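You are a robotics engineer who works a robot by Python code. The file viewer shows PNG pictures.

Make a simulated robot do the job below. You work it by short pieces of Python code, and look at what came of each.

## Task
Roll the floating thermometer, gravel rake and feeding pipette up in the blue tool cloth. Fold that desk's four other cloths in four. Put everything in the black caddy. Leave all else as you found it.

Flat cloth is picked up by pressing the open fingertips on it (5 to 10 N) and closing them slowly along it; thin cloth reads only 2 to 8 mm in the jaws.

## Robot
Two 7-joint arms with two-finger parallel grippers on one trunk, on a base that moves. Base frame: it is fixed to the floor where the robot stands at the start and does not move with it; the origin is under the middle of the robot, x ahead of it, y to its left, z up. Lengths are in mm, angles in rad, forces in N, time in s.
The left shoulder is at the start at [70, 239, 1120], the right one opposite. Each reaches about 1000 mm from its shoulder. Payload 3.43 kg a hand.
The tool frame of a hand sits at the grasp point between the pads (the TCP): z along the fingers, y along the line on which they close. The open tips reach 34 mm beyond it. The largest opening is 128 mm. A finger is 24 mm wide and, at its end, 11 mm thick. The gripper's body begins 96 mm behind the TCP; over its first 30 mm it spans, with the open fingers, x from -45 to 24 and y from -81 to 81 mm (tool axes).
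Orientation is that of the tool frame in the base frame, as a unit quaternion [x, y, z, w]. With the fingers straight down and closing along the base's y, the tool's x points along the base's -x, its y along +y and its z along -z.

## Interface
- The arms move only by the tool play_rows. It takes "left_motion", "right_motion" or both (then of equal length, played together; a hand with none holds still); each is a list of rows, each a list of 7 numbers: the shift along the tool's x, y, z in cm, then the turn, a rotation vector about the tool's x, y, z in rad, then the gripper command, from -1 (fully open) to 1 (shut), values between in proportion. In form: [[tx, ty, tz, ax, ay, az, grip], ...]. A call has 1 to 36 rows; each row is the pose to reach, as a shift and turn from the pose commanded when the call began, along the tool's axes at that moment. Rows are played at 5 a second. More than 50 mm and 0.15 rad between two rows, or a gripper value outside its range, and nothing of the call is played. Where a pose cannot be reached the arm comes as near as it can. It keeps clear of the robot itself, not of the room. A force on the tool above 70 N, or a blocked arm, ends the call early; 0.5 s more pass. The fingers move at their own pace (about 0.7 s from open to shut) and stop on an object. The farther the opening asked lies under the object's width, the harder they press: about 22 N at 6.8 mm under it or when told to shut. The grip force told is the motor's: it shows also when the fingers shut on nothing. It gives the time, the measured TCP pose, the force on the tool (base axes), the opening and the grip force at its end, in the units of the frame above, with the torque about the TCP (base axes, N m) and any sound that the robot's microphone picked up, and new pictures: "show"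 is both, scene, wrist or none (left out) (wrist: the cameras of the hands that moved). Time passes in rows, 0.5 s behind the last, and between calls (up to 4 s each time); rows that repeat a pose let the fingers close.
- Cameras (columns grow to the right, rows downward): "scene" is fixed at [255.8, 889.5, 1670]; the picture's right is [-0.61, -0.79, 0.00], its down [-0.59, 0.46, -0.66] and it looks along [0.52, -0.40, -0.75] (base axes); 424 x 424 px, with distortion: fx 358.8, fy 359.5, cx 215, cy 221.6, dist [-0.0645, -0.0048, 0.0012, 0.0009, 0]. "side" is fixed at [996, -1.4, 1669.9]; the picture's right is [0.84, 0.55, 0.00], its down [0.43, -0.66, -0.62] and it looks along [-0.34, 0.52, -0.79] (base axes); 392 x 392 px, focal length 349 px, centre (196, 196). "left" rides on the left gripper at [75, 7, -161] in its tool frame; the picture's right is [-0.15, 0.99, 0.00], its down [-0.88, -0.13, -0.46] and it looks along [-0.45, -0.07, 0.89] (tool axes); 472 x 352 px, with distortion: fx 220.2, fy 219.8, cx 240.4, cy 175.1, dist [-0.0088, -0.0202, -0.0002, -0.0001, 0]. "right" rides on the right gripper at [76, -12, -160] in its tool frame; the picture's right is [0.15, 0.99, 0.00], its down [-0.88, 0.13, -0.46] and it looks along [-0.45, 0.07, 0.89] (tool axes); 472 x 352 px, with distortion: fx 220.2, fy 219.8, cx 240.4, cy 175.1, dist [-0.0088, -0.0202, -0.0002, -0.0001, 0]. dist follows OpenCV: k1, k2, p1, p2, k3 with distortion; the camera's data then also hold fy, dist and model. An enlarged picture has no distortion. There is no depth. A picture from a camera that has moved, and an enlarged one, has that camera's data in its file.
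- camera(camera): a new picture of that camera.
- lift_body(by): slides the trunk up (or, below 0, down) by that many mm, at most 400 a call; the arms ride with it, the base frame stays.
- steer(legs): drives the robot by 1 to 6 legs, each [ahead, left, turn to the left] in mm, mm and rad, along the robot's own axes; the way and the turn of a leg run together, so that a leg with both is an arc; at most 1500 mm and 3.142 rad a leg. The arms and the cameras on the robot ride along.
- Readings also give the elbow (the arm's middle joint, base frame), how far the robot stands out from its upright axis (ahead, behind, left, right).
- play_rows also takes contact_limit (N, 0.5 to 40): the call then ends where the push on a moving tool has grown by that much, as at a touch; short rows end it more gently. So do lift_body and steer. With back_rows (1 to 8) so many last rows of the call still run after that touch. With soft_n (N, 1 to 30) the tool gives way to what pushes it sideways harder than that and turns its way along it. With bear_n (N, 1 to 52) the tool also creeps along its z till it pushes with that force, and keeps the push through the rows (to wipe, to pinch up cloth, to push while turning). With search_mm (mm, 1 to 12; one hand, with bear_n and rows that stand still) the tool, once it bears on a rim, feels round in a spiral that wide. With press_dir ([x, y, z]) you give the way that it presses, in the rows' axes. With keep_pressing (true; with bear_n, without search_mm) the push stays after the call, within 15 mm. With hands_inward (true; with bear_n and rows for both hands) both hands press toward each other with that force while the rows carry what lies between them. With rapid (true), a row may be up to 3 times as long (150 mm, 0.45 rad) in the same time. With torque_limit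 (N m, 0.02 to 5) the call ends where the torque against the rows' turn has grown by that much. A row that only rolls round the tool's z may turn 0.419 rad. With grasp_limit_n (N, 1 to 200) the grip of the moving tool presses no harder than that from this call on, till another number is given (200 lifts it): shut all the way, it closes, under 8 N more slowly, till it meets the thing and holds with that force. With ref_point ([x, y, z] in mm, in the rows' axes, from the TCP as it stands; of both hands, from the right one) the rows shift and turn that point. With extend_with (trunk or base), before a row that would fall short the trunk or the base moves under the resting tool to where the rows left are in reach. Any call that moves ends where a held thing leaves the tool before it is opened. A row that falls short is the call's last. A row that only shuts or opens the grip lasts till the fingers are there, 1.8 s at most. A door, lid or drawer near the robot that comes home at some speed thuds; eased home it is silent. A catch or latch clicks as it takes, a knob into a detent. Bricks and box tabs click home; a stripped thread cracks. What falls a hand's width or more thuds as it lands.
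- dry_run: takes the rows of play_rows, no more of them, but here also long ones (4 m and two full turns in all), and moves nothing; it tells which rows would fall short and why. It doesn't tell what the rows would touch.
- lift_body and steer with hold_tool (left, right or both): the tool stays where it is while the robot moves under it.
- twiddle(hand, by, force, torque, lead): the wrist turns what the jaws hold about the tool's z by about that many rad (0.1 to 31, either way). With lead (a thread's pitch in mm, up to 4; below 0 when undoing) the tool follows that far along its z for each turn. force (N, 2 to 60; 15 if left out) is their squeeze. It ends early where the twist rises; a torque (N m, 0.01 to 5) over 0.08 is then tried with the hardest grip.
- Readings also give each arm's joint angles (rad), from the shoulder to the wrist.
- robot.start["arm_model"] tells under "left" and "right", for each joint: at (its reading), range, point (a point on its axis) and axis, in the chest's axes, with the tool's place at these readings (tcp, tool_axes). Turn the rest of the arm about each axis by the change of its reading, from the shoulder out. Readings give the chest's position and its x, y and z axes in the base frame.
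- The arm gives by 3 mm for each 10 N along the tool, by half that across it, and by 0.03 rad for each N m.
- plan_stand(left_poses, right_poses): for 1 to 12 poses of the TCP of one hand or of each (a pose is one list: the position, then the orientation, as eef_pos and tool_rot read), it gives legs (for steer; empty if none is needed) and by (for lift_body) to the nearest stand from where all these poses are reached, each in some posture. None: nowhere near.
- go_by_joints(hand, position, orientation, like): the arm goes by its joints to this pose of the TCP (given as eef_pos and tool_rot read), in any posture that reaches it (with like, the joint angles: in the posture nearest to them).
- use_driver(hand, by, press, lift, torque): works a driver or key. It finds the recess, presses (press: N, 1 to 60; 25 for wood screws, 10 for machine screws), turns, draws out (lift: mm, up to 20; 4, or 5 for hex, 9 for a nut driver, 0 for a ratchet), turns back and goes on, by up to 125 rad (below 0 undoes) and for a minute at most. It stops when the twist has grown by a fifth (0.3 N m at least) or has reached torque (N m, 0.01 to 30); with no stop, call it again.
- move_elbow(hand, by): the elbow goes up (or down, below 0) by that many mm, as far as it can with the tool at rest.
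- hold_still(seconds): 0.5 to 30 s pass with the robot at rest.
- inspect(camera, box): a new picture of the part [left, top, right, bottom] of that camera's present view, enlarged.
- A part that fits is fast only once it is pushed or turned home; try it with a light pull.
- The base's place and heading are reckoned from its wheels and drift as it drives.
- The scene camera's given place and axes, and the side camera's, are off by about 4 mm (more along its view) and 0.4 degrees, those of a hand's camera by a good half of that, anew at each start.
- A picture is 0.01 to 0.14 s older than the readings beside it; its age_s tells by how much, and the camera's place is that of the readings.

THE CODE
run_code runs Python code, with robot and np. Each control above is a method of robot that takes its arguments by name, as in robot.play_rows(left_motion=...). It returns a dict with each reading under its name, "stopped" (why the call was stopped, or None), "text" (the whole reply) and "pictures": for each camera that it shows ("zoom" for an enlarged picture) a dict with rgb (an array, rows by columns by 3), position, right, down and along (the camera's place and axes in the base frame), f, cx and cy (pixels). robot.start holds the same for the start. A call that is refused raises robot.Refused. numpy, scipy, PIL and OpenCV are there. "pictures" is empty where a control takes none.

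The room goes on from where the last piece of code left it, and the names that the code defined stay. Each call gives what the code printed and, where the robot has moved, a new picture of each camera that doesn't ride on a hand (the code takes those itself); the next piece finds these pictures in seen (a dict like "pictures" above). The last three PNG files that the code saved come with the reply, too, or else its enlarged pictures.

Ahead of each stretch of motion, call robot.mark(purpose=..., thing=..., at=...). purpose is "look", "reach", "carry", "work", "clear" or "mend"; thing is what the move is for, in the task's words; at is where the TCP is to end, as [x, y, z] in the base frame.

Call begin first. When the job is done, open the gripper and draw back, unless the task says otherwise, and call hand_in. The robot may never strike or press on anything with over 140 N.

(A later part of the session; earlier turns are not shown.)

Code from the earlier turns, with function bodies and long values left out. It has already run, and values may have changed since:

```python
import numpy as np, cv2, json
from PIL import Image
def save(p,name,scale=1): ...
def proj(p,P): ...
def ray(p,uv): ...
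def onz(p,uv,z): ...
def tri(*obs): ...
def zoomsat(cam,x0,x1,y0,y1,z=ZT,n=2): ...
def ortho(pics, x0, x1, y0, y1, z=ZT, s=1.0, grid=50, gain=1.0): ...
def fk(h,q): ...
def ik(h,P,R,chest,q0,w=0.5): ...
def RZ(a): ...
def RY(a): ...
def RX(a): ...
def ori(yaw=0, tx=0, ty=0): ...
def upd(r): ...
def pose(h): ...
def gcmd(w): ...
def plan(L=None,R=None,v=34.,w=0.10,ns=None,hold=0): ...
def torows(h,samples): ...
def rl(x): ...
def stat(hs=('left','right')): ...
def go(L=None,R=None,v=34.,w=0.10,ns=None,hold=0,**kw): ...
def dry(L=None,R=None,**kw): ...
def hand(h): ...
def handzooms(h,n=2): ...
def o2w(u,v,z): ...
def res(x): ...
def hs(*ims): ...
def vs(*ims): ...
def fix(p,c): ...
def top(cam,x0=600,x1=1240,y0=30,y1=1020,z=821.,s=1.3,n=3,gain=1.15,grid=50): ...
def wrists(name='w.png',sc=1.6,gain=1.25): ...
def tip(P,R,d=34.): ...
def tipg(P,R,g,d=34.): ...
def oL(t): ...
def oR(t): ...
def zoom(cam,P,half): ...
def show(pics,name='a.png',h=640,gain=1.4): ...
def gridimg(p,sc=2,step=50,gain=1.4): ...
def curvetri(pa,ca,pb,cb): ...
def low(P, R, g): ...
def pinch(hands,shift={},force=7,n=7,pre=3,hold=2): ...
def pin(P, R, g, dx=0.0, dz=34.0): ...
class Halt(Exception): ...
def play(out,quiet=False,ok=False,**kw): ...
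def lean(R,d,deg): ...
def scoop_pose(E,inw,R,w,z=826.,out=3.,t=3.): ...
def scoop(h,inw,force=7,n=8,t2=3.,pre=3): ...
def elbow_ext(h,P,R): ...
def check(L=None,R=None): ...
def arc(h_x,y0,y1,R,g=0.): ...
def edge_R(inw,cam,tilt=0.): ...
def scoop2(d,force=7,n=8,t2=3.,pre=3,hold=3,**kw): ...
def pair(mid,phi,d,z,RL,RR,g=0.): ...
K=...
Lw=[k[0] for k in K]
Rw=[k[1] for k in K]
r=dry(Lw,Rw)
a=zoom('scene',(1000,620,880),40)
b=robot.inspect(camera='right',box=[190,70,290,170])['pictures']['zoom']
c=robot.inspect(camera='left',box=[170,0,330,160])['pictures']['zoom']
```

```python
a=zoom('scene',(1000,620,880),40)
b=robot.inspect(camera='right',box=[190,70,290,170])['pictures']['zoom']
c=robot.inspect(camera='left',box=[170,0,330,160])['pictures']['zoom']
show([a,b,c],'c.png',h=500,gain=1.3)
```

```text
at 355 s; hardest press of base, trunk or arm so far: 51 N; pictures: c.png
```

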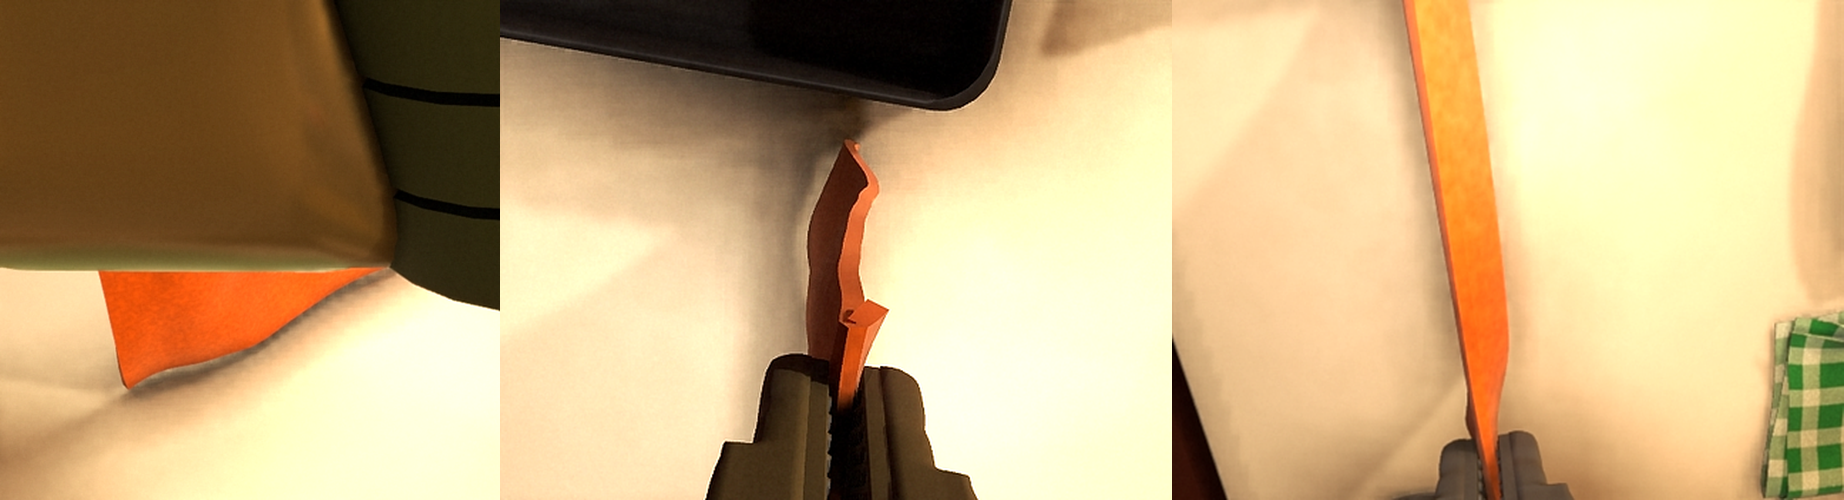

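```python
print(b['rgb'].shape,c['rgb'].shape)
k=b['rgb'].shape[0]/500
for z in (825,835,845,855,870): print(z,np.round(onz(a,(128*424/500,388*424/500),z)),np.round(onz(b,((850-500)*k,142*k),z)))
print(np.round(onz(b,((870-500)*k,305*k),1105)))
d=zoom('scene',(1000,560,1000),70); show([d],'c.png',h=600,gain=1.6)
```

```text
(351, 472, 3) (351, 472, 3)
825 [1008.  697.  825.] [998. 450. 825.]
835 [999. 699. 835.] [998. 448. 835.]
845 [990. 701. 845.] [998. 447. 845.]
855 [982. 704. 855.] [998. 445. 855.]
870 [968. 707. 870.] [999. 443. 870.]
[ 998.  436. 1105.]
at 355 s; hardest press of base, trunk or arm so far: 51 N; pictures: c.png
```

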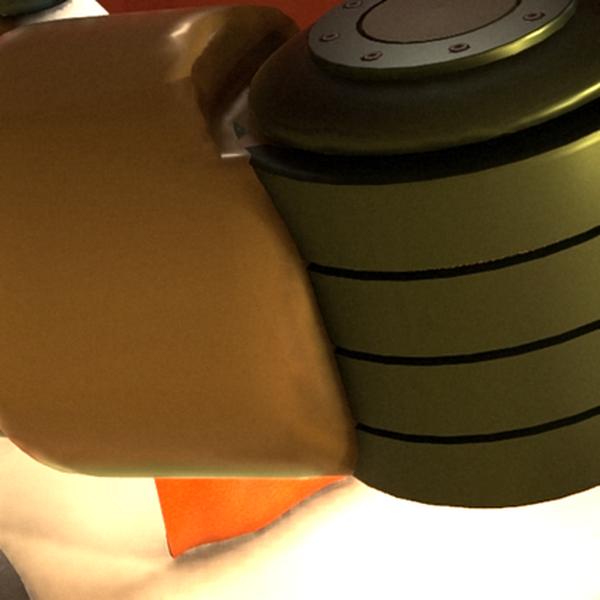

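```python
def lay(pts,y0,d,phi=90,x0=1000.):
    # pts: (x,z,tilt) in a frame turned about (x0,y0) by phi-90
    Q=RZ(phi-90); L_=[];R_=[]
    for x,z,t,*g in pts:
        m=np.array([x0,y0,0])+Q@np.array([x-x0,0,0]); Rr=Q@ori(90,t)
        a_,b_=pair(m,phi,d,z,Rr,Rr,g[0] if g else 0.); L_.append(a_); R_.append(b_)
    return L_,R_
P1=[(985,1080,-3),(940,1040,-8),(880,990,-12),(815,935,-12)]
P2=[(840,935,0),(885,915,16),(925,880,30),(955,842,40)]
for phi in (90,82,75):
    Lw,Rw=lay(P1+P2,572,220,phi); dry(Lw,Rw)
Lw,Rw=lay(P1+P2,572,220,90); check(Lw,Rw)
```

```text
dry 20 every row is in reach
dry 21 every row is in reach
dry 22 every row is in reach
left [ 983.  682. 1114.] 479 [ 832.  989. 1376.]
left [ 935.  682. 1074.] 423 [ 808. 1005. 1338.]
left [ 873.  682. 1023.] 372 [ 774. 1015. 1282.]
left [808. 682. 968.] 352 [ 730. 1018. 1226.]
left [840. 682. 969.] 412 [ 766. 1008. 1256.]
left [894. 682. 948.] 529 [ 806.  970. 1263.]
left [942. 682. 909.] 646 [ 839.  903. 1242.]
left [977. 682. 868.] 738 [ 860.  804. 1215.]
right [ 983.  462. 1114.] 487 [ 948.  125. 1354.]
right [ 935.  462. 1074.] 439 [ 932.  125. 1297.]
right [ 873.  462. 1023.] 399 [ 892.  134. 1210.]
right [808. 462. 968.] 387 [ 824.  138. 1128.]
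right [840. 462. 969.] 434 [ 870.  126. 1182.]
right [894. 462. 948.] 537 [ 895.  132. 1215.]
right [942. 462. 909.] 646 [ 904.  178. 1211.]
right [977. 462. 868.] 734 [ 902.  261. 1199.]
at 355 s; hardest press of base, trunk or arm so far: 51 N; pictures: scene, side
```

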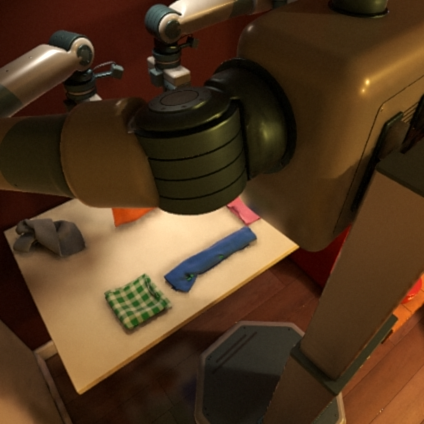

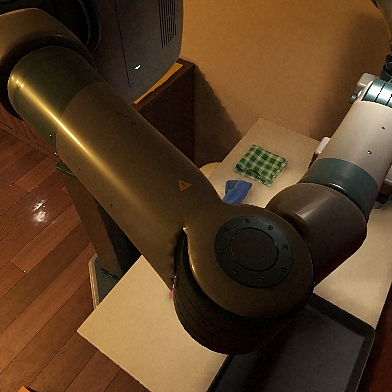

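```python
P1=[(976,1086,-3),(925,1040,-7),(860,986,-10),(790,932,-8)]
Lw,Rw=lay(P1,572,221,90)
robot.mark(purpose='work',thing='orange cloth',at=[float(a) for a in Lw[-1][0]])
go(Lw,Rw,v=26.)
wrists()
top('scene',740,1060,400,760,z=823.,s=2.5,n=2,gain=1.3,grid=25).save('t.png')
```

```text
left pos [784.4 681.8 967. ] z [ 0.13 -0.01 -0.99] F [-4.7, -1.1, 1.4] gap 4.7 gF 21.9 elb [688.0, 1014.0, 1184.0] q [ 0.69  0.77 -1.42  2.41  0.65 -1.67  3.01]
right pos [786.  461.1 966.1] z [ 0.14 -0.01 -0.99] F [0.0, 3.6, -1.1] gap 4.7 gF 22.3 elb [920.0, 172.0, 1248.0] q [ 1.13  0.32 -1.96  2.3   0.79 -1.58  0.61]
at 358 s; hardest press of base, trunk or arm so far: 51 N; pictures: scene, side, w.png, t.png
```

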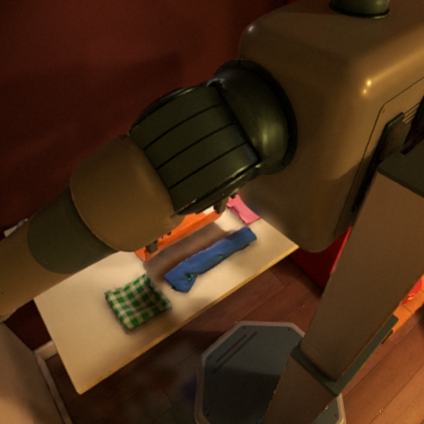

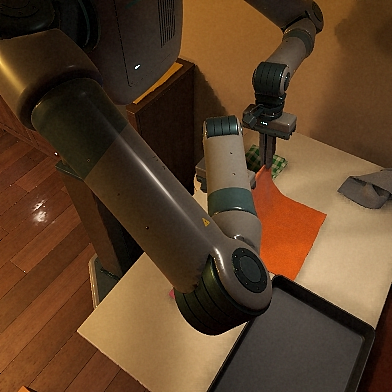

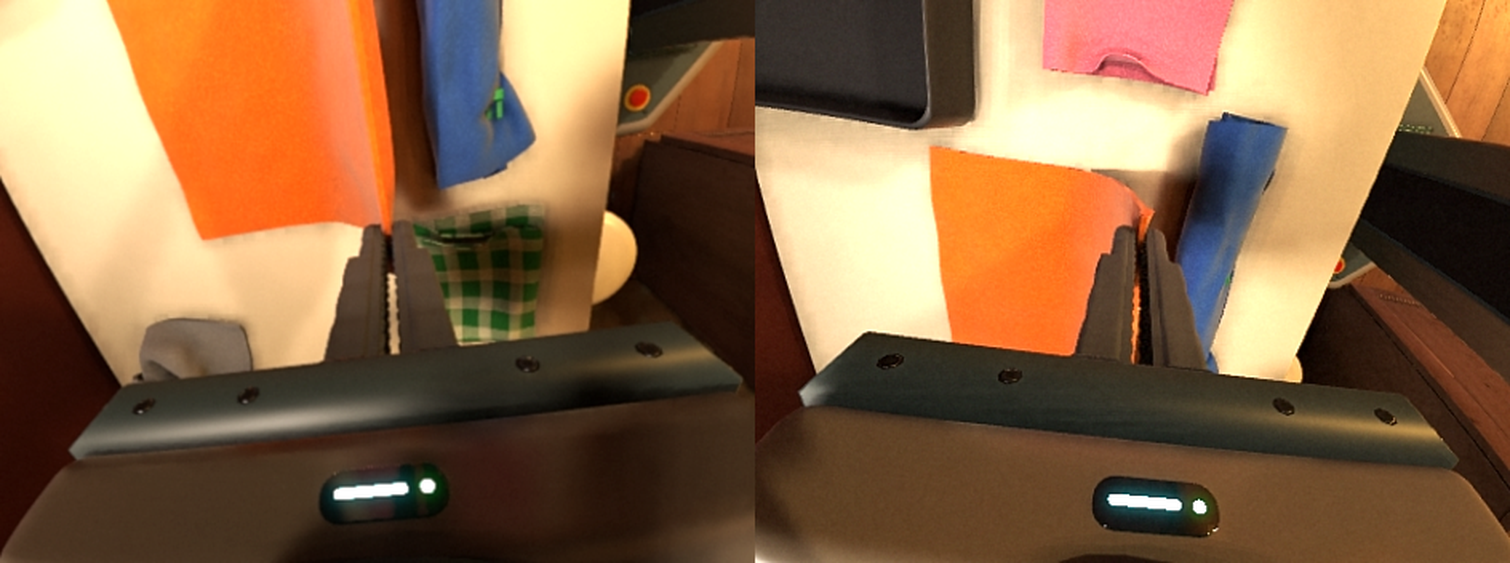

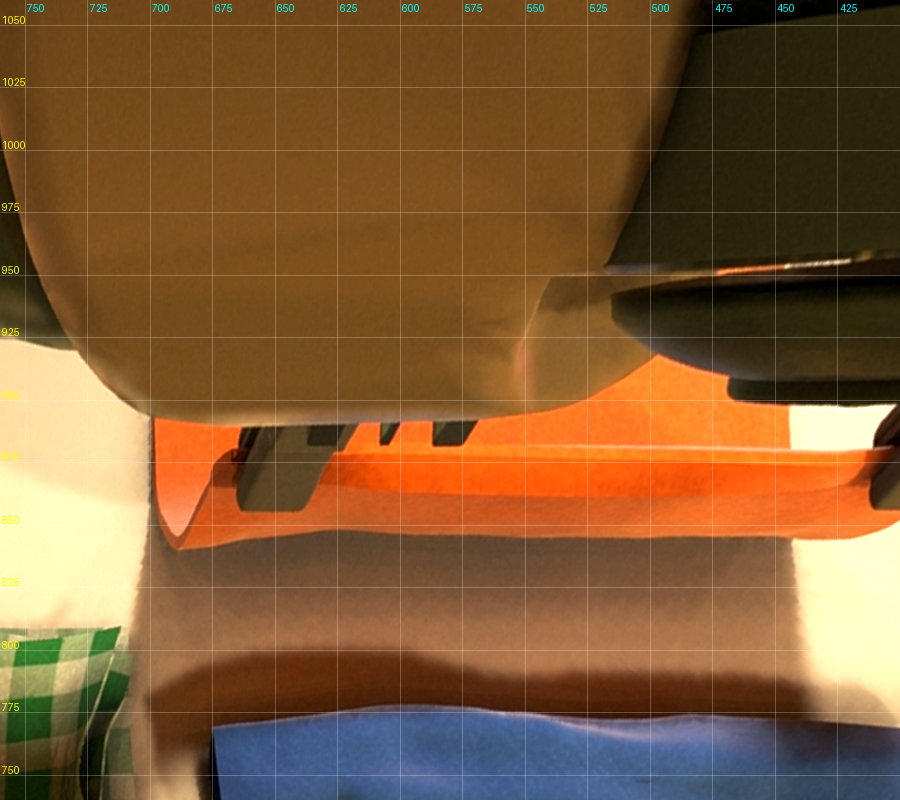

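```python
zl=handzooms('left'); zr=handzooms('right')
hs(ortho(zl,760,1030,590,740,823.,3.,gain=1.1,grid=25),ortho(zr,760,1030,410,560,823.,3.,gain=1.1,grid=25),top('side',760,1030,410,740,z=823.,s=3.,n=2,grid=25)).save('t.png')
```

```text
at 358 s; hardest press of base, trunk or arm so far: 51 N; pictures: t.png
```

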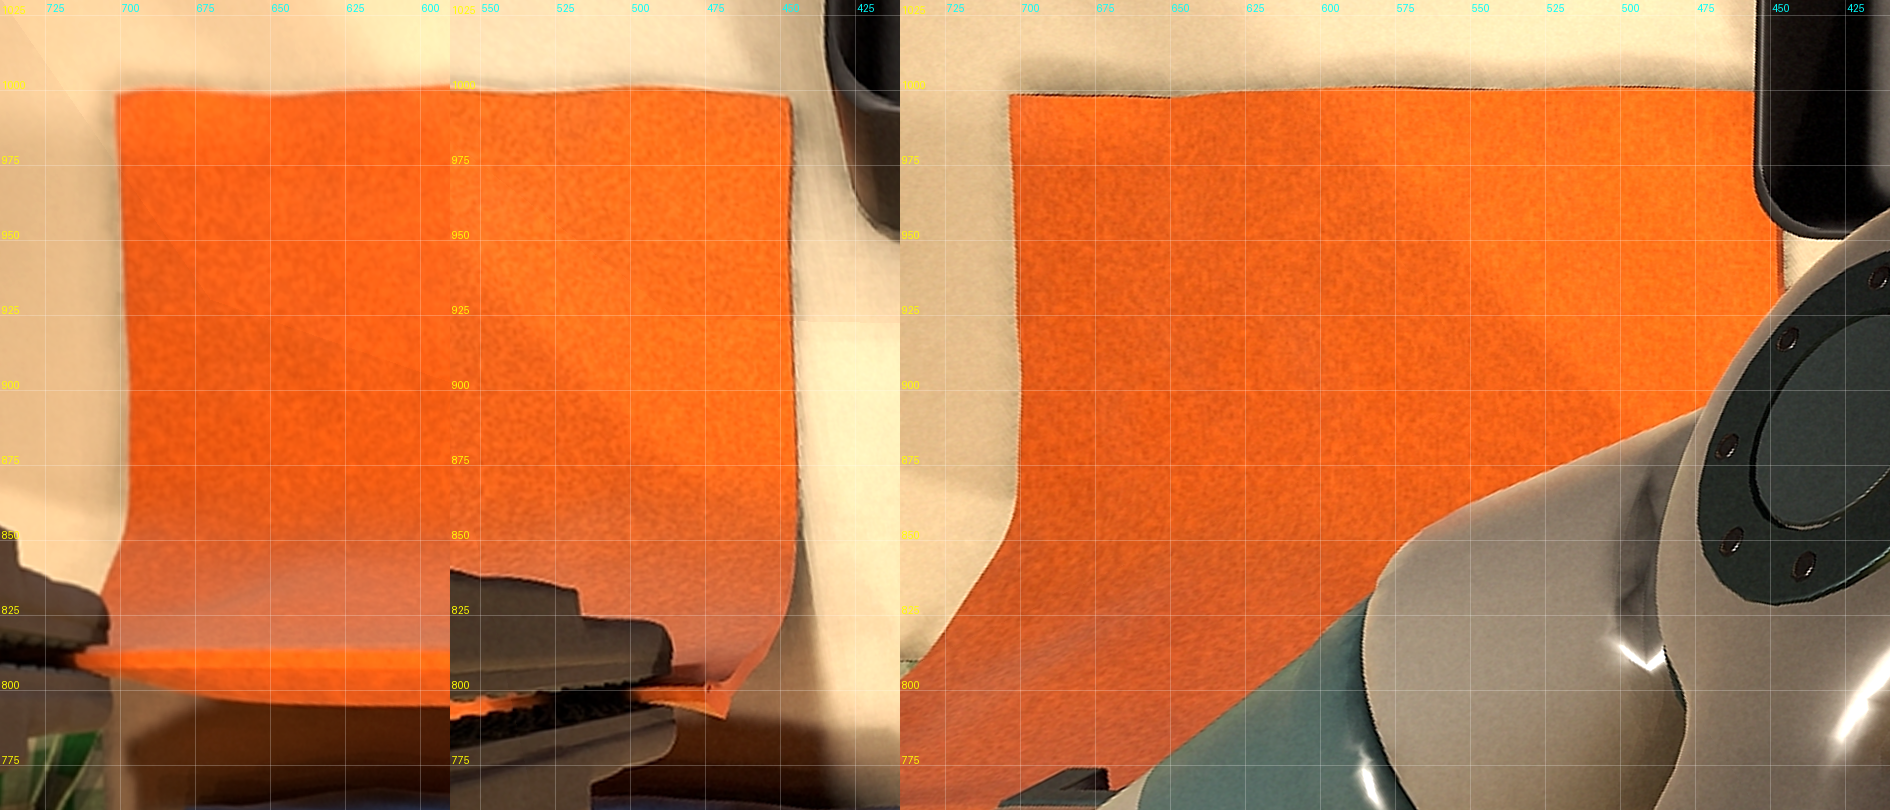

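```python
P2=[(815,936,-2),(860,935,8),(905,919,18),(943,884,28),(966,841,35)]
Lw,Rw=lay(P2,577,221,90); check(Lw[-1:],Rw[-1:]); r=dry(Lw,Rw)
if 'every row' in r['text']:
    robot.mark(purpose='work',thing='orange cloth',at=[float(a) for a in Lw[-1][0]])
    go(Lw,Rw,v=24.)
    wrists()
    zl=handzooms('left'); zr=handzooms('right')
    hs(ortho(zl,800,1050,590,740,825.,3.,gain=1.2,grid=25),ortho(zr,800,1050,410,560,825.,3.,gain=1.2,grid=25)).save('t.png')
```

```text
left [986. 688. 869.] 726 [ 857.  826. 1222.]
right [986. 466. 869.] 724 [ 903.  250. 1203.]
dry 10 every row is in reach
left pos [985.5 688.1 868.9] z [-0.57 -0.   -0.82] F [-4.9, -1.1, 1.7] gap 4.7 gF 21.8 elb [836.0, 830.0, 1193.0] q [ 0.94  0.26 -1.34  0.89  1.36 -1.75  2.12]
right pos [985.3 466.3 868.8] z [-0.57  0.01 -0.82] F [0.4, 3.9, 0.8] gap 4.7 gF 22.1 elb [915.0, 244.0, 1226.0] q [ 1.06  0.16 -1.71  0.9   1.77 -1.49 -0.77]
at 361 s; hardest press of base, trunk or arm so far: 51 N; pictures: scene, side, w.png, t.png
```

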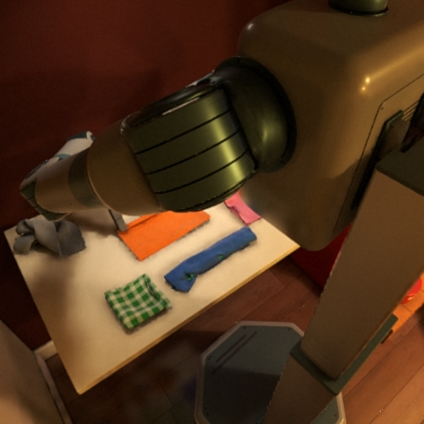

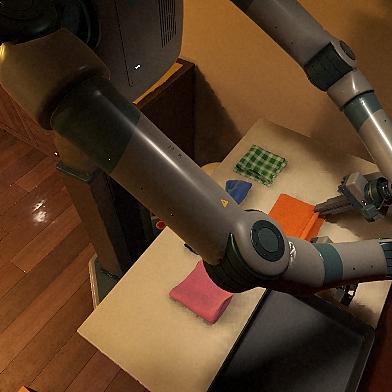

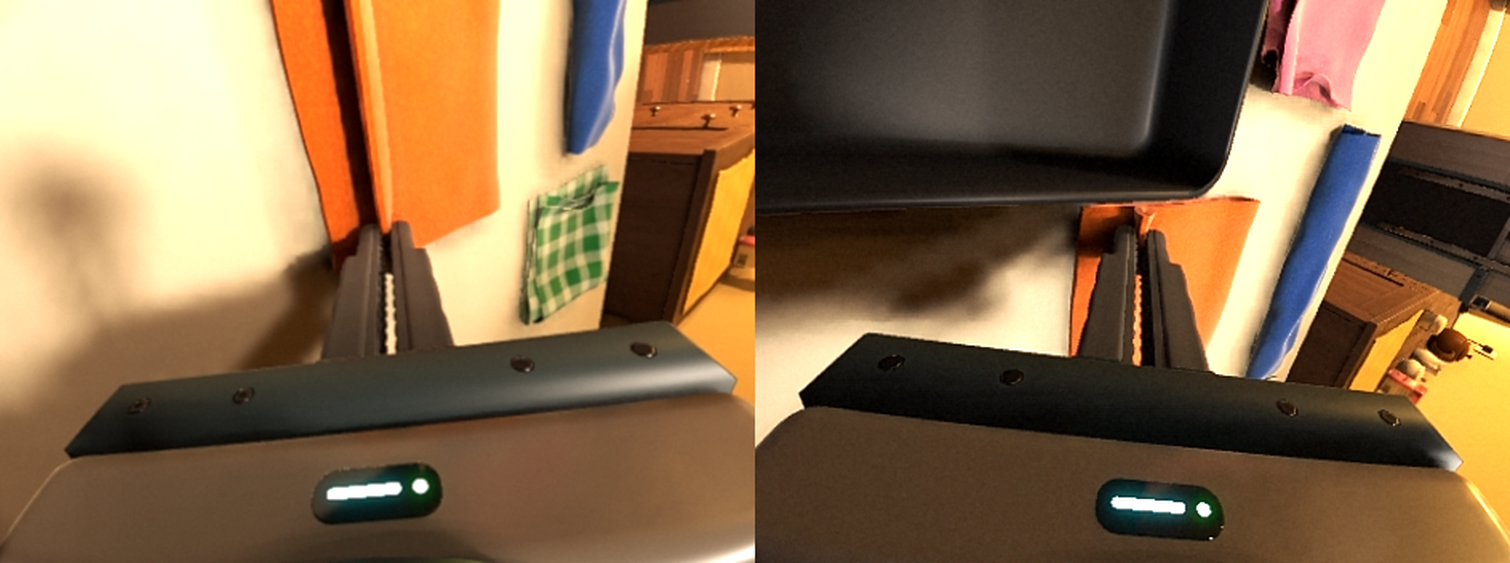

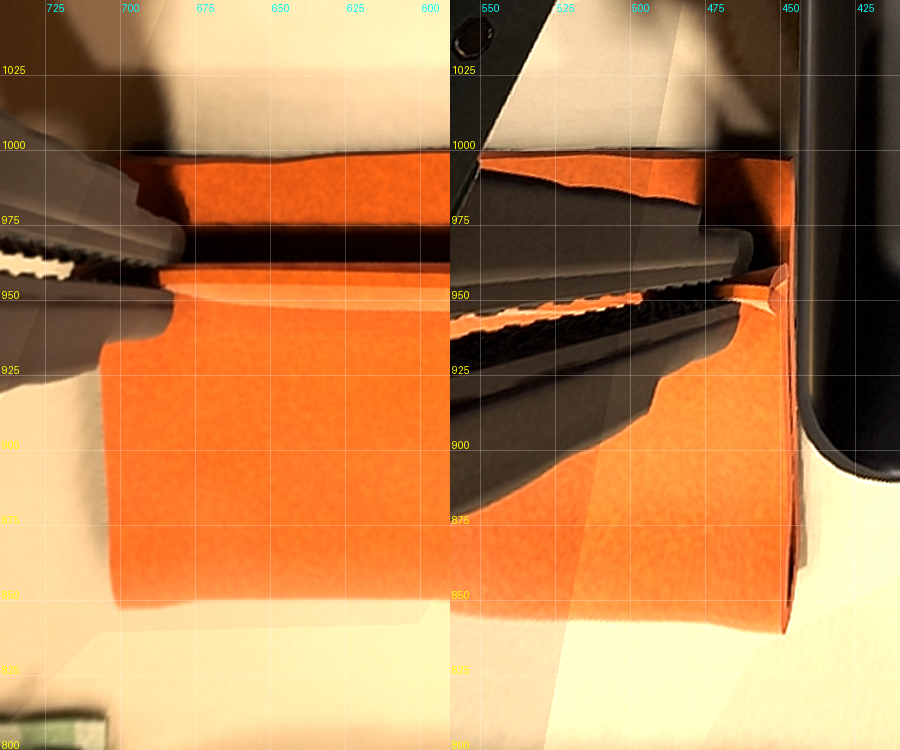

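```python
P3=[(971,840,34,0.),(972,840,33,16),(984,837,27,18),(998,834,17,18),(1012,833,9,18),(1016,862,4,24),(1005,915,0,34)]
Lw,Rw=lay(P3,577,221,90)
robot.mark(purpose='clear',thing='orange cloth',at=[float(a) for a in Lw[-1][0]])
go(Lw,Rw,v=24.,ns=[1,3,2,2,2,2,3],ok=True)
wrists()
zl=handzooms('left'); zr=handzooms('right')
hs(ortho(zl,800,1050,540,740,826.,3.,gain=1.2,grid=25),ortho(zr,800,1050,410,600,826.,3.,gain=1.2,grid=25)).save('t.png')
```

```text
left pos [1005.2  689.2  948.6] z [ 0.    0.01 -1.  ] F [-5.1, 2.6, 0.0] gap 33.8 gF 0.1 elb [793.0, 952.0, 1223.0] q [ 0.95  0.56 -1.34  1.69  1.04 -1.52  2.56]
right pos [1004.8  466.3  948.4] z [ 0. -0. -1.] F [-0.1, 0.3, -1.8] gap 33.8 gF 0.0 elb [943.0, 157.0, 1313.0] q [ 1.29  0.36 -1.86  1.67  1.24 -1.22 -0.08]
at 365 s; hardest press of base, trunk or arm so far: 51 N; pictures: scene, side, w.png, t.png
```

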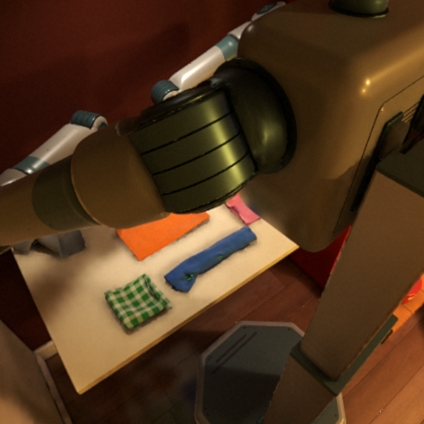

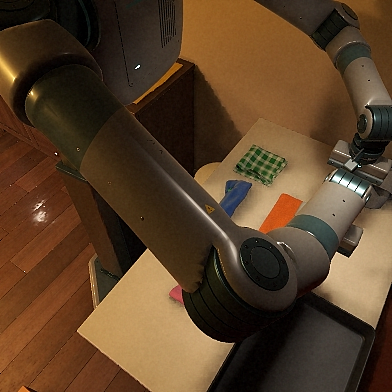

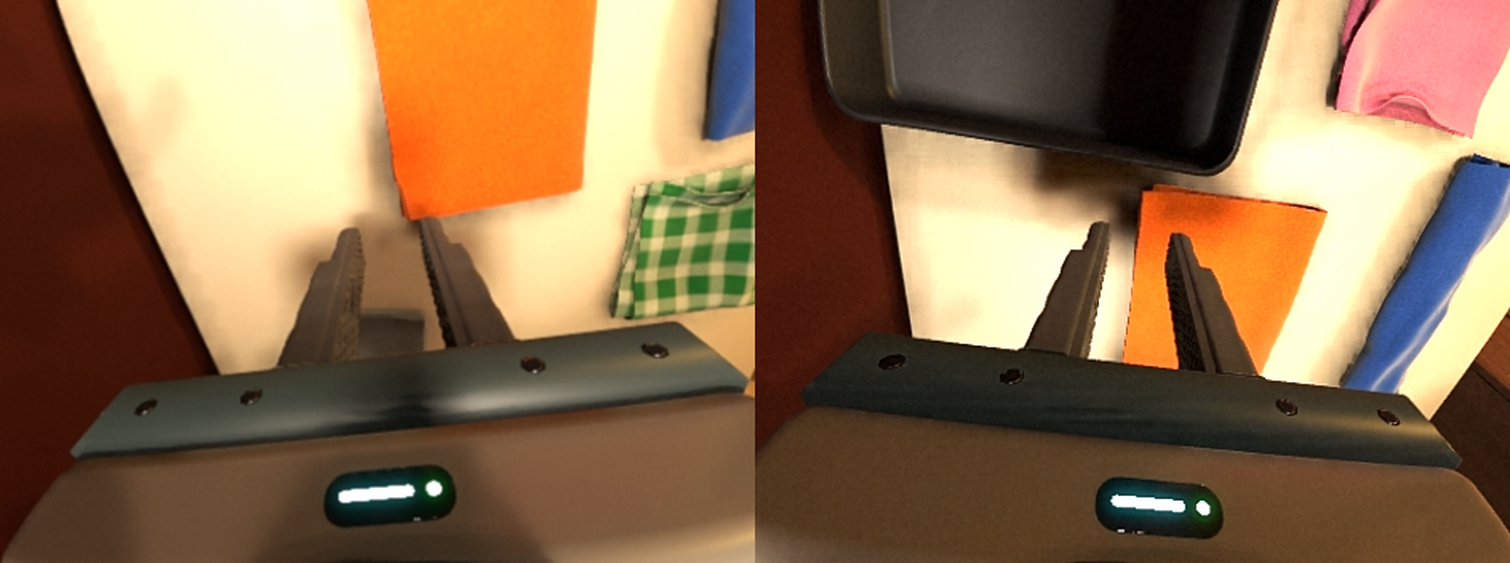

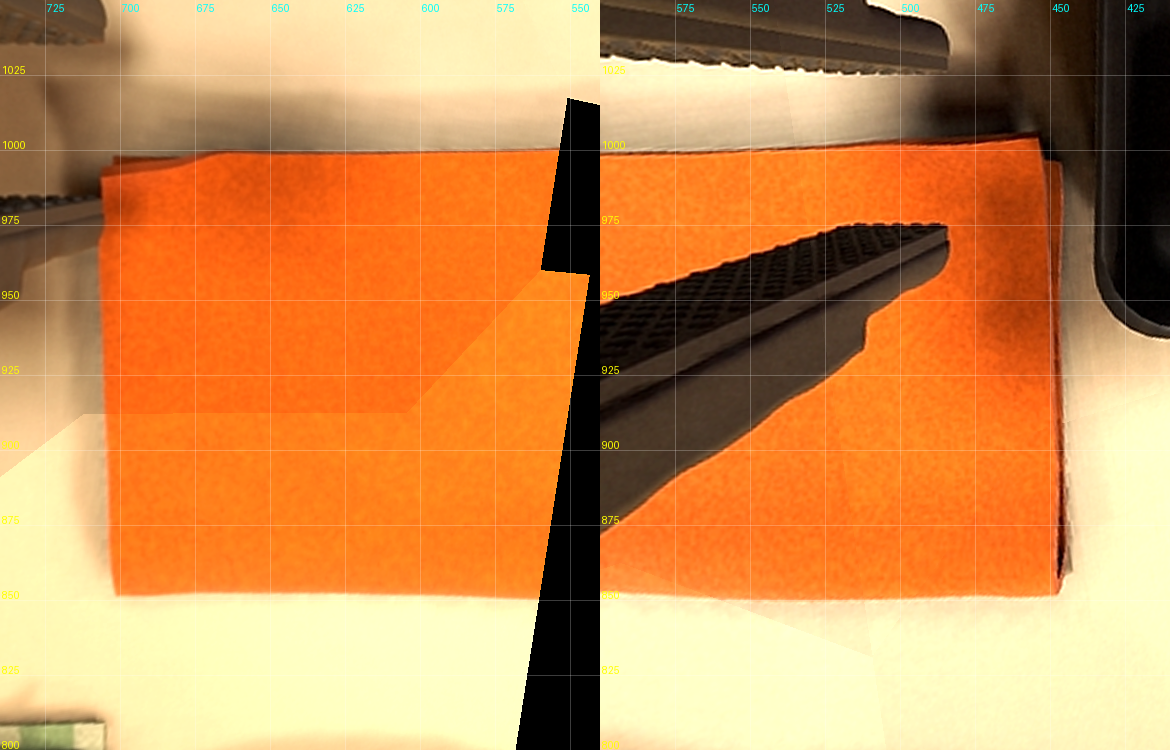

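```python
inw=(0,-1)
sp=scoop_pose((924,705),inw,ori(0),38,z=828)
Rw=[((960,590,930),ori(45),38),(sp[0]+[2,-4,26],ori(6),38),sp]
Lw=[((1008,800,965),ori(45),35),((1010,865,962),ori(6),35),((1010,870,960),ori(2),35)]
check(Lw,Rw); r=dry(Lw,Rw,w=0.125)
if 'every row' in r['text']:
    robot.mark(purpose='reach',thing='orange cloth',at=[float(a) for a in sp[0]])
    go(Lw,Rw,w=0.125)
    wrists()
```

```text
left [1008  800  965] 564 [ 778. 1024. 1308.]
left [1010  865  962] 580 [ 753. 1049. 1319.]
left [1010  870  960] 582 [ 751. 1050. 1319.]
right [960 590 930] 605 [ 904.  259. 1203.]
right [926. 687. 888.] 663 [ 864.  358. 1174.]
right [924. 691. 862.] 686 [ 848.  381. 1165.]
dry 15 every row is in reach
left pos [1010.2  870.1  959.5] z [-0.01 -0.   -1.  ] F [-2.7, 1.8, 0.5] gap 34.4 gF 0.0 elb [739.0, 1050.0, 1295.0] q [ 1.07  0.86 -1.46  1.61  1.23 -1.32  0.72]
right pos [922.5 690.5 861.8] z [ 0.   -0.06 -1.  ] F [-2.1, -1.3, -0.8] gap 38.4 gF 0.1 elb [872.0, 381.0, 1199.0] q [ 0.97 -0.18 -1.71  1.14  1.02 -1.38  1.52]
at 369 s; hardest press of base, trunk or arm so far: 51 N; pictures: scene, side, w.png
```

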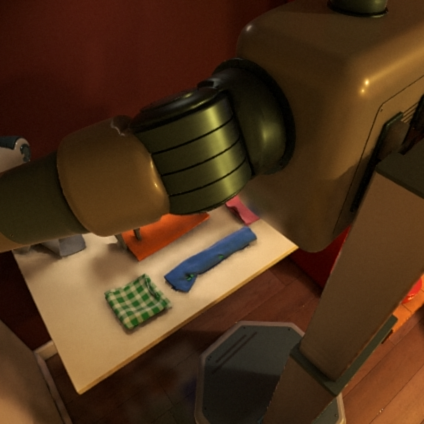

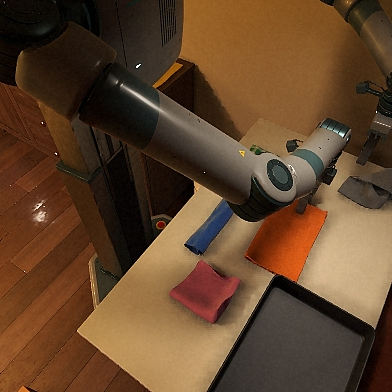

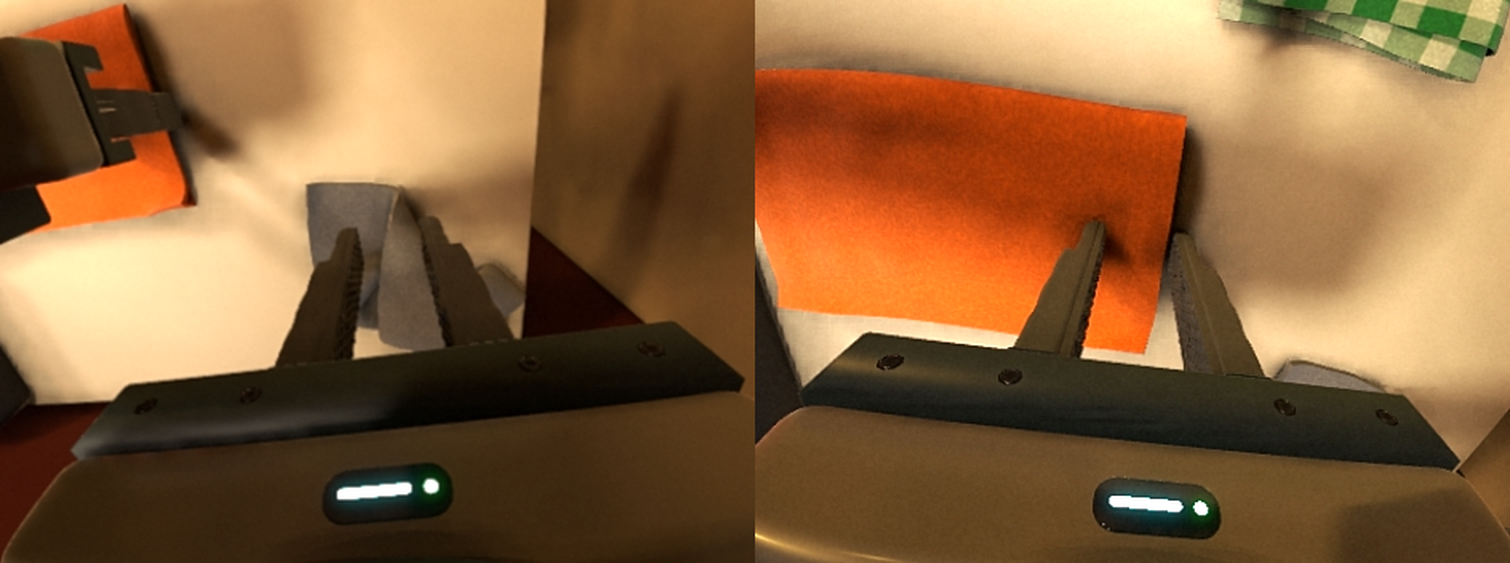

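```python
sp=scoop_pose((924,705),inw,ori(0),38,z=825,t=8.)
robot.mark(purpose='reach',thing='orange cloth',at=[924.,675.,858.])
go(R=[sp],quiet=True)
scoop('right',inw,t2=4.,force=8)
b=robot.inspect(camera='right',box=[160,50,320,210])['pictures']['zoom']
a=zoom('left',(924,690,830),50)
show([b,a],'a.png',h=600,gain=1.4)
```

```text
right pos [924.5 680.6 857.9] z [ 0.   -0.2  -0.98] F [-2.8, 0.9, 7.2] gap 8.7 gF 18.5 elb [860.0, 413.0, 1204.0] q [ 0.97 -0.25 -1.74  1.    1.04 -1.48  1.47]
at 373 s; hardest press of base, trunk or arm so far: 51 N; pictures: scene, side, a.png
```

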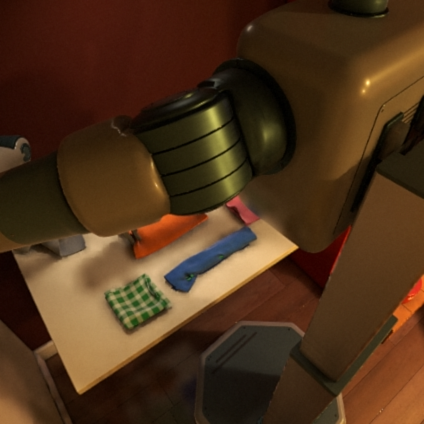

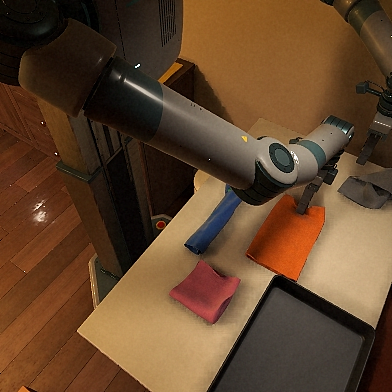

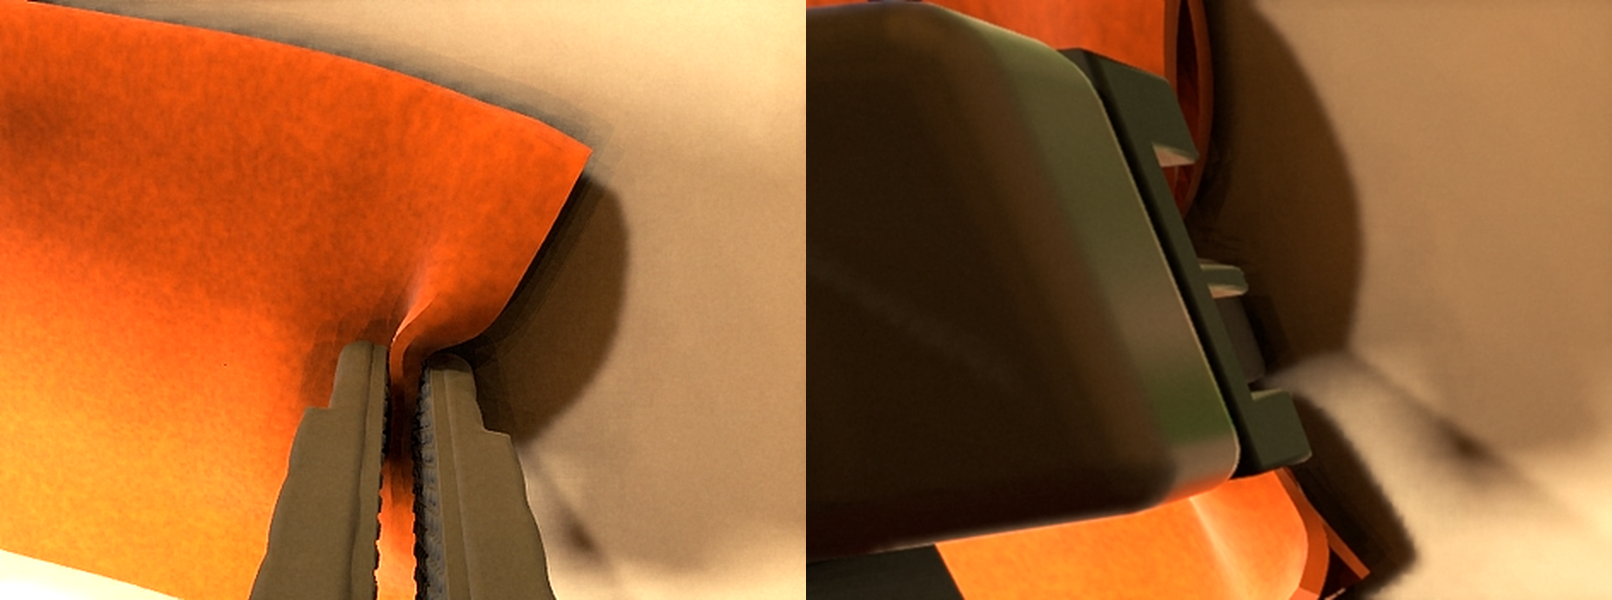

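```python
pts=[(666,852,6),(640,888,-5),(606,908,-14),(568,913,-22),(530,901,-28),(500,874,-33),(481,845,-36)]
Rw=[tipg((925,y,z),ori(0,0,t),0.) for y,z,t in pts]
check(R=Rw[-1:]); r=dry(R=Rw)
if 'every row' in r['text']:
    robot.mark(purpose='work',thing='orange cloth',at=[float(a) for a in Rw[-1][0]])
    go(R=Rw,v=24.)
    b=robot.inspect(camera='right',box=[150,30,350,230])['pictures']['zoom']
    a=zoom('left',(924,530,830),45); c=zoom('side',(924,520,830),36)
    show([b,a,c],'a.png',h=500,gain=1.3)
    hs(ortho([b],820,1030,420,630,828.,3.,gain=1.2,grid=25),ortho([c],820,1030,420,630,828.,3.,gain=1.2,grid=25)).save('t.png')
```

```text
right [925. 461. 873.] 541 [ 806.   28. 1179.]
dry 14 every row is in reach
right pos [923.6 458.9 869.1] z [-0.    0.59 -0.81] F [-1.7, -1.0, 1.2] gap 6.5 gF 13.1 elb [811.0, 25.0, 1187.0] q [ 0.78  0.68 -1.55  1.78  1.11 -0.66  1.14]
at 377 s; hardest press of base, trunk or arm so far: 51 N; pictures: scene, side, a.png, t.png
```

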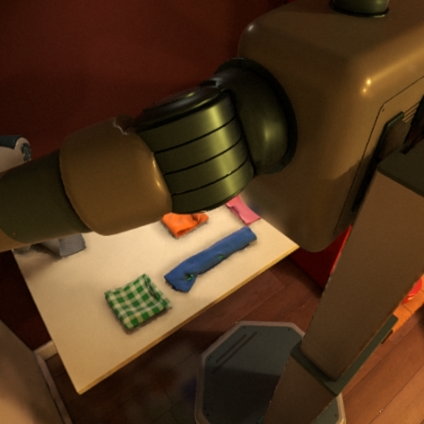

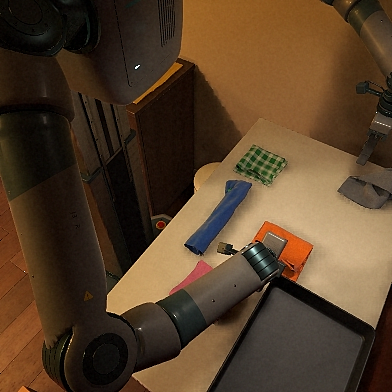

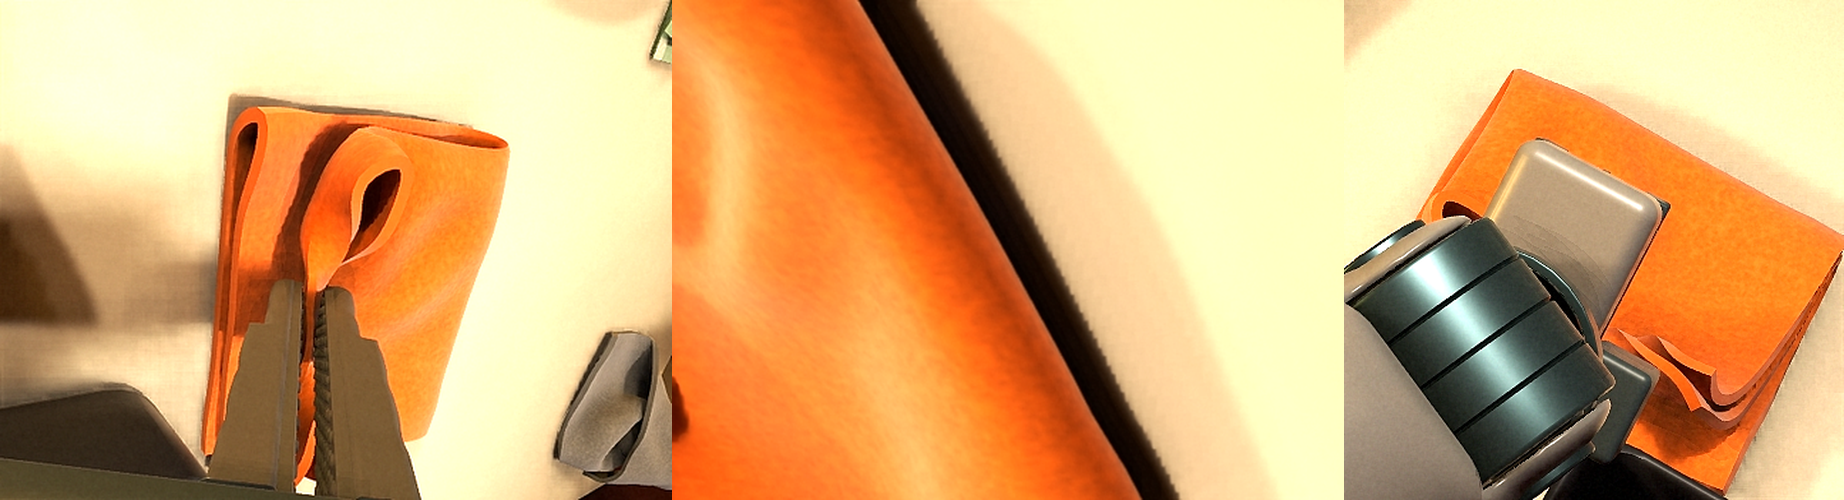

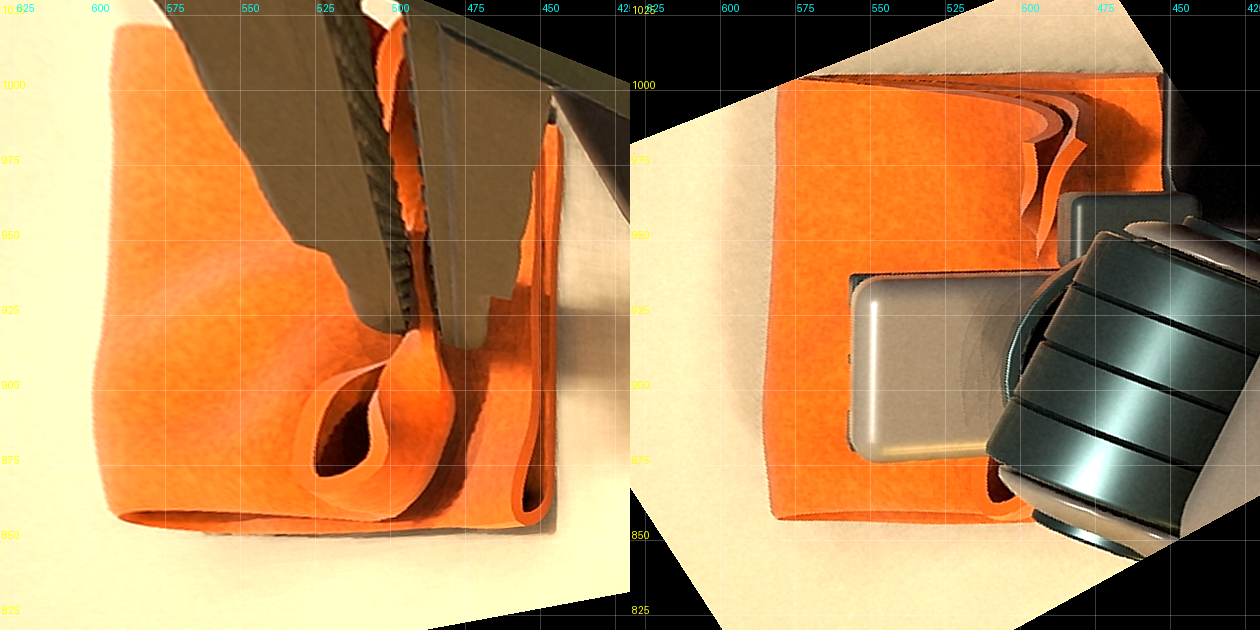

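```python
pts=[(477,845,-35,22),(466,843,-28,22),(452,839,-17,22),(441,838,-8,22),(440,866,-5,26),(462,925,-2,40)]
Rw=[tipg((925,y,z),ori(0,0,t),g) for y,z,t,g in pts]
robot.mark(purpose='clear',thing='orange cloth',at=[float(a) for a in Rw[-1][0]])
go(R=Rw,v=24.,ns=[3,2,2,2,2,3],ok=True)
b=robot.inspect(camera='right',box=[190,40,390,240])['pictures']['zoom']
c=zoom('scene',(924,520,830),26)
show([b,c],'a.png',h=600,gain=1.15)
zl=handzooms('left')
hs(ortho([b],820,1030,420,630,832.,3.,gain=1.1,grid=25),ortho(zl,960,1170,760,970,824.,3.,gain=1.5,grid=25)).save('t.png')
```

```text
right pos [925.5 460.5 958.4] z [-0.    0.03 -1.  ] F [-1.8, -1.6, -1.0] gap 39.4 gF 0.2 elb [899.0, 116.0, 1239.0] q [ 1.05  0.46 -1.61  1.93  1.04 -1.46  1.59]
at 381 s; hardest press of base, trunk or arm so far: 51 N; pictures: scene, side, a.png, t.png
```

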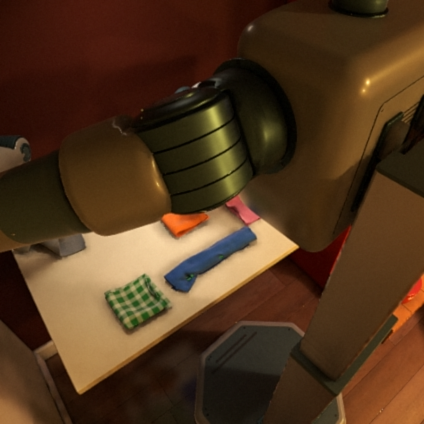

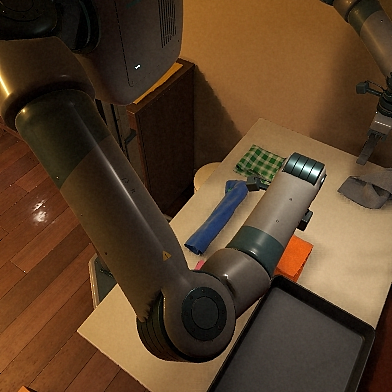

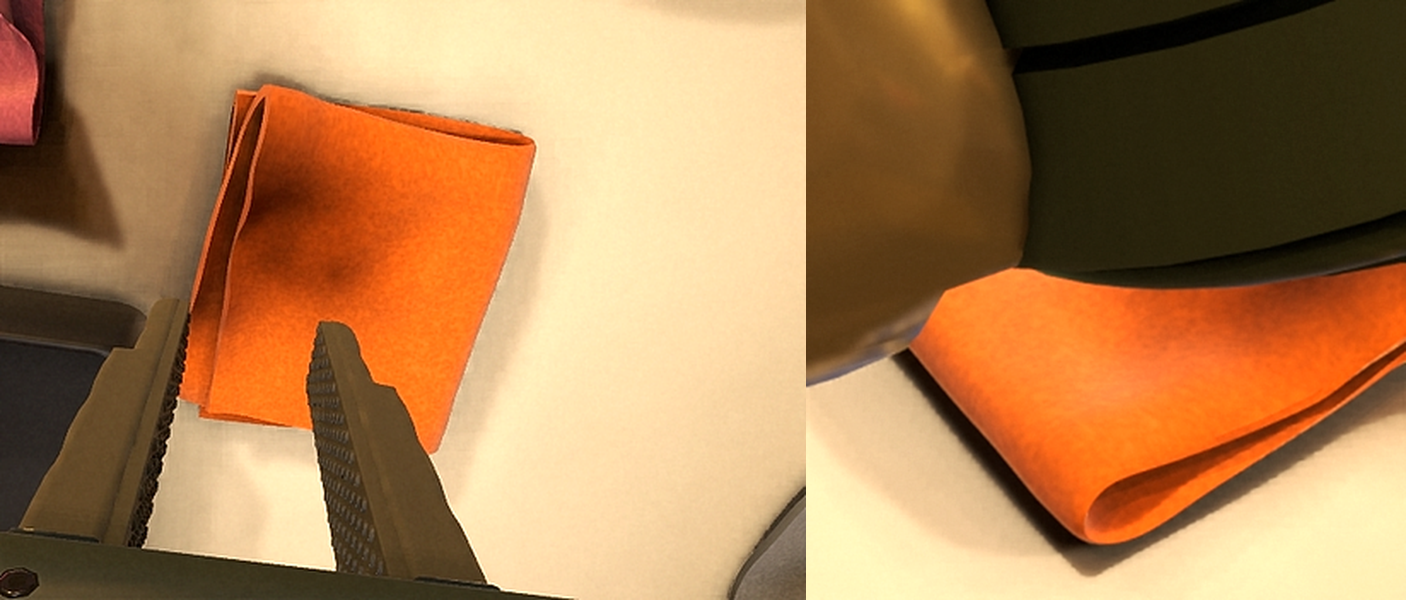

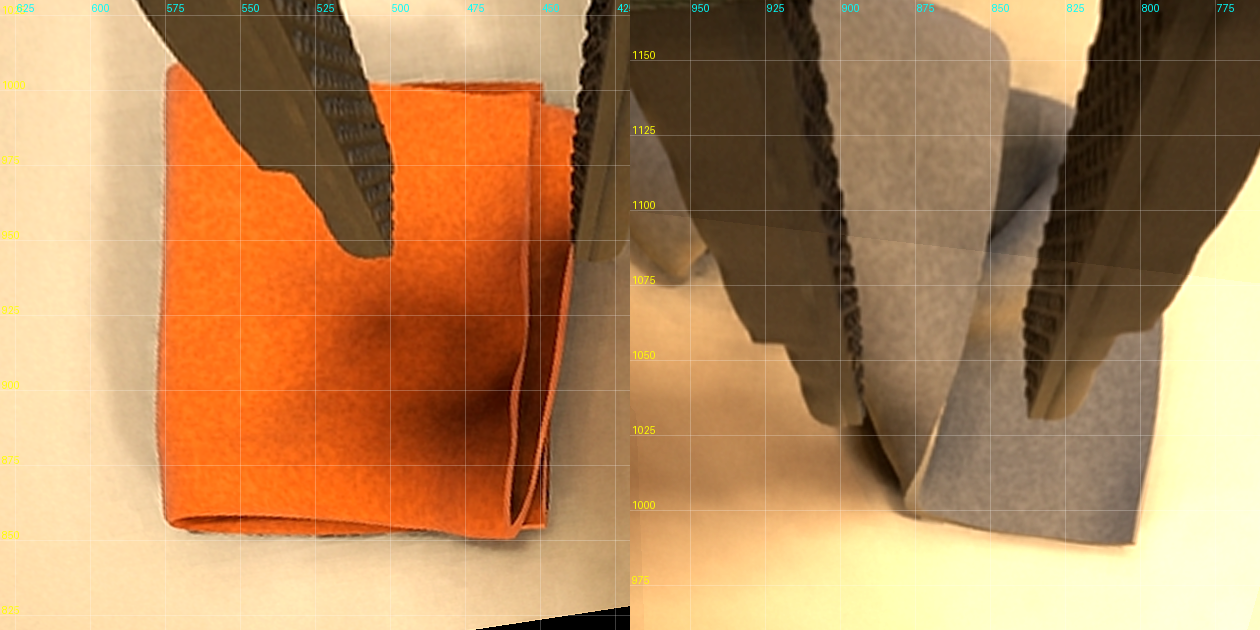

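```python
iG=np.array([0.14,0.99]); RG=edge_R(iG,(-1,0),2)
gG=scoop_pose((1006,800.5),iG,RG,35,z=825,t=4.)
robot.mark(purpose='reach',thing='grey cloth',at=[float(a) for a in gG[0]])
go(L=[(gG[0]+[0,3,34],gG[1],35),gG],v=26.,quiet=True)
a=robot.inspect(camera='left',box=[170,70,310,210])['pictures']['zoom']
o=ortho([a],960,1060,760,860,823.,6.,gain=1.6,grid=10)
hs(Image.fromarray(np.clip(a['rgb']*1.6,0,255).astype(np.uint8)).resize((805,600)),o).save('a.png'); stat(['left'])
```

```text
left pos [1007.1  812.2  858.6] z [ 0.04  0.06 -1.  ] F [-2.0, 0.9, 0.7] gap 34.4 gF 0.1 elb [762.0, 999.0, 1239.0] q [ 0.96  0.7  -1.56  1.52  1.02 -1.19  0.71]
at 383 s; hardest press of base, trunk or arm so far: 51 N; pictures: scene, side, a.png
```

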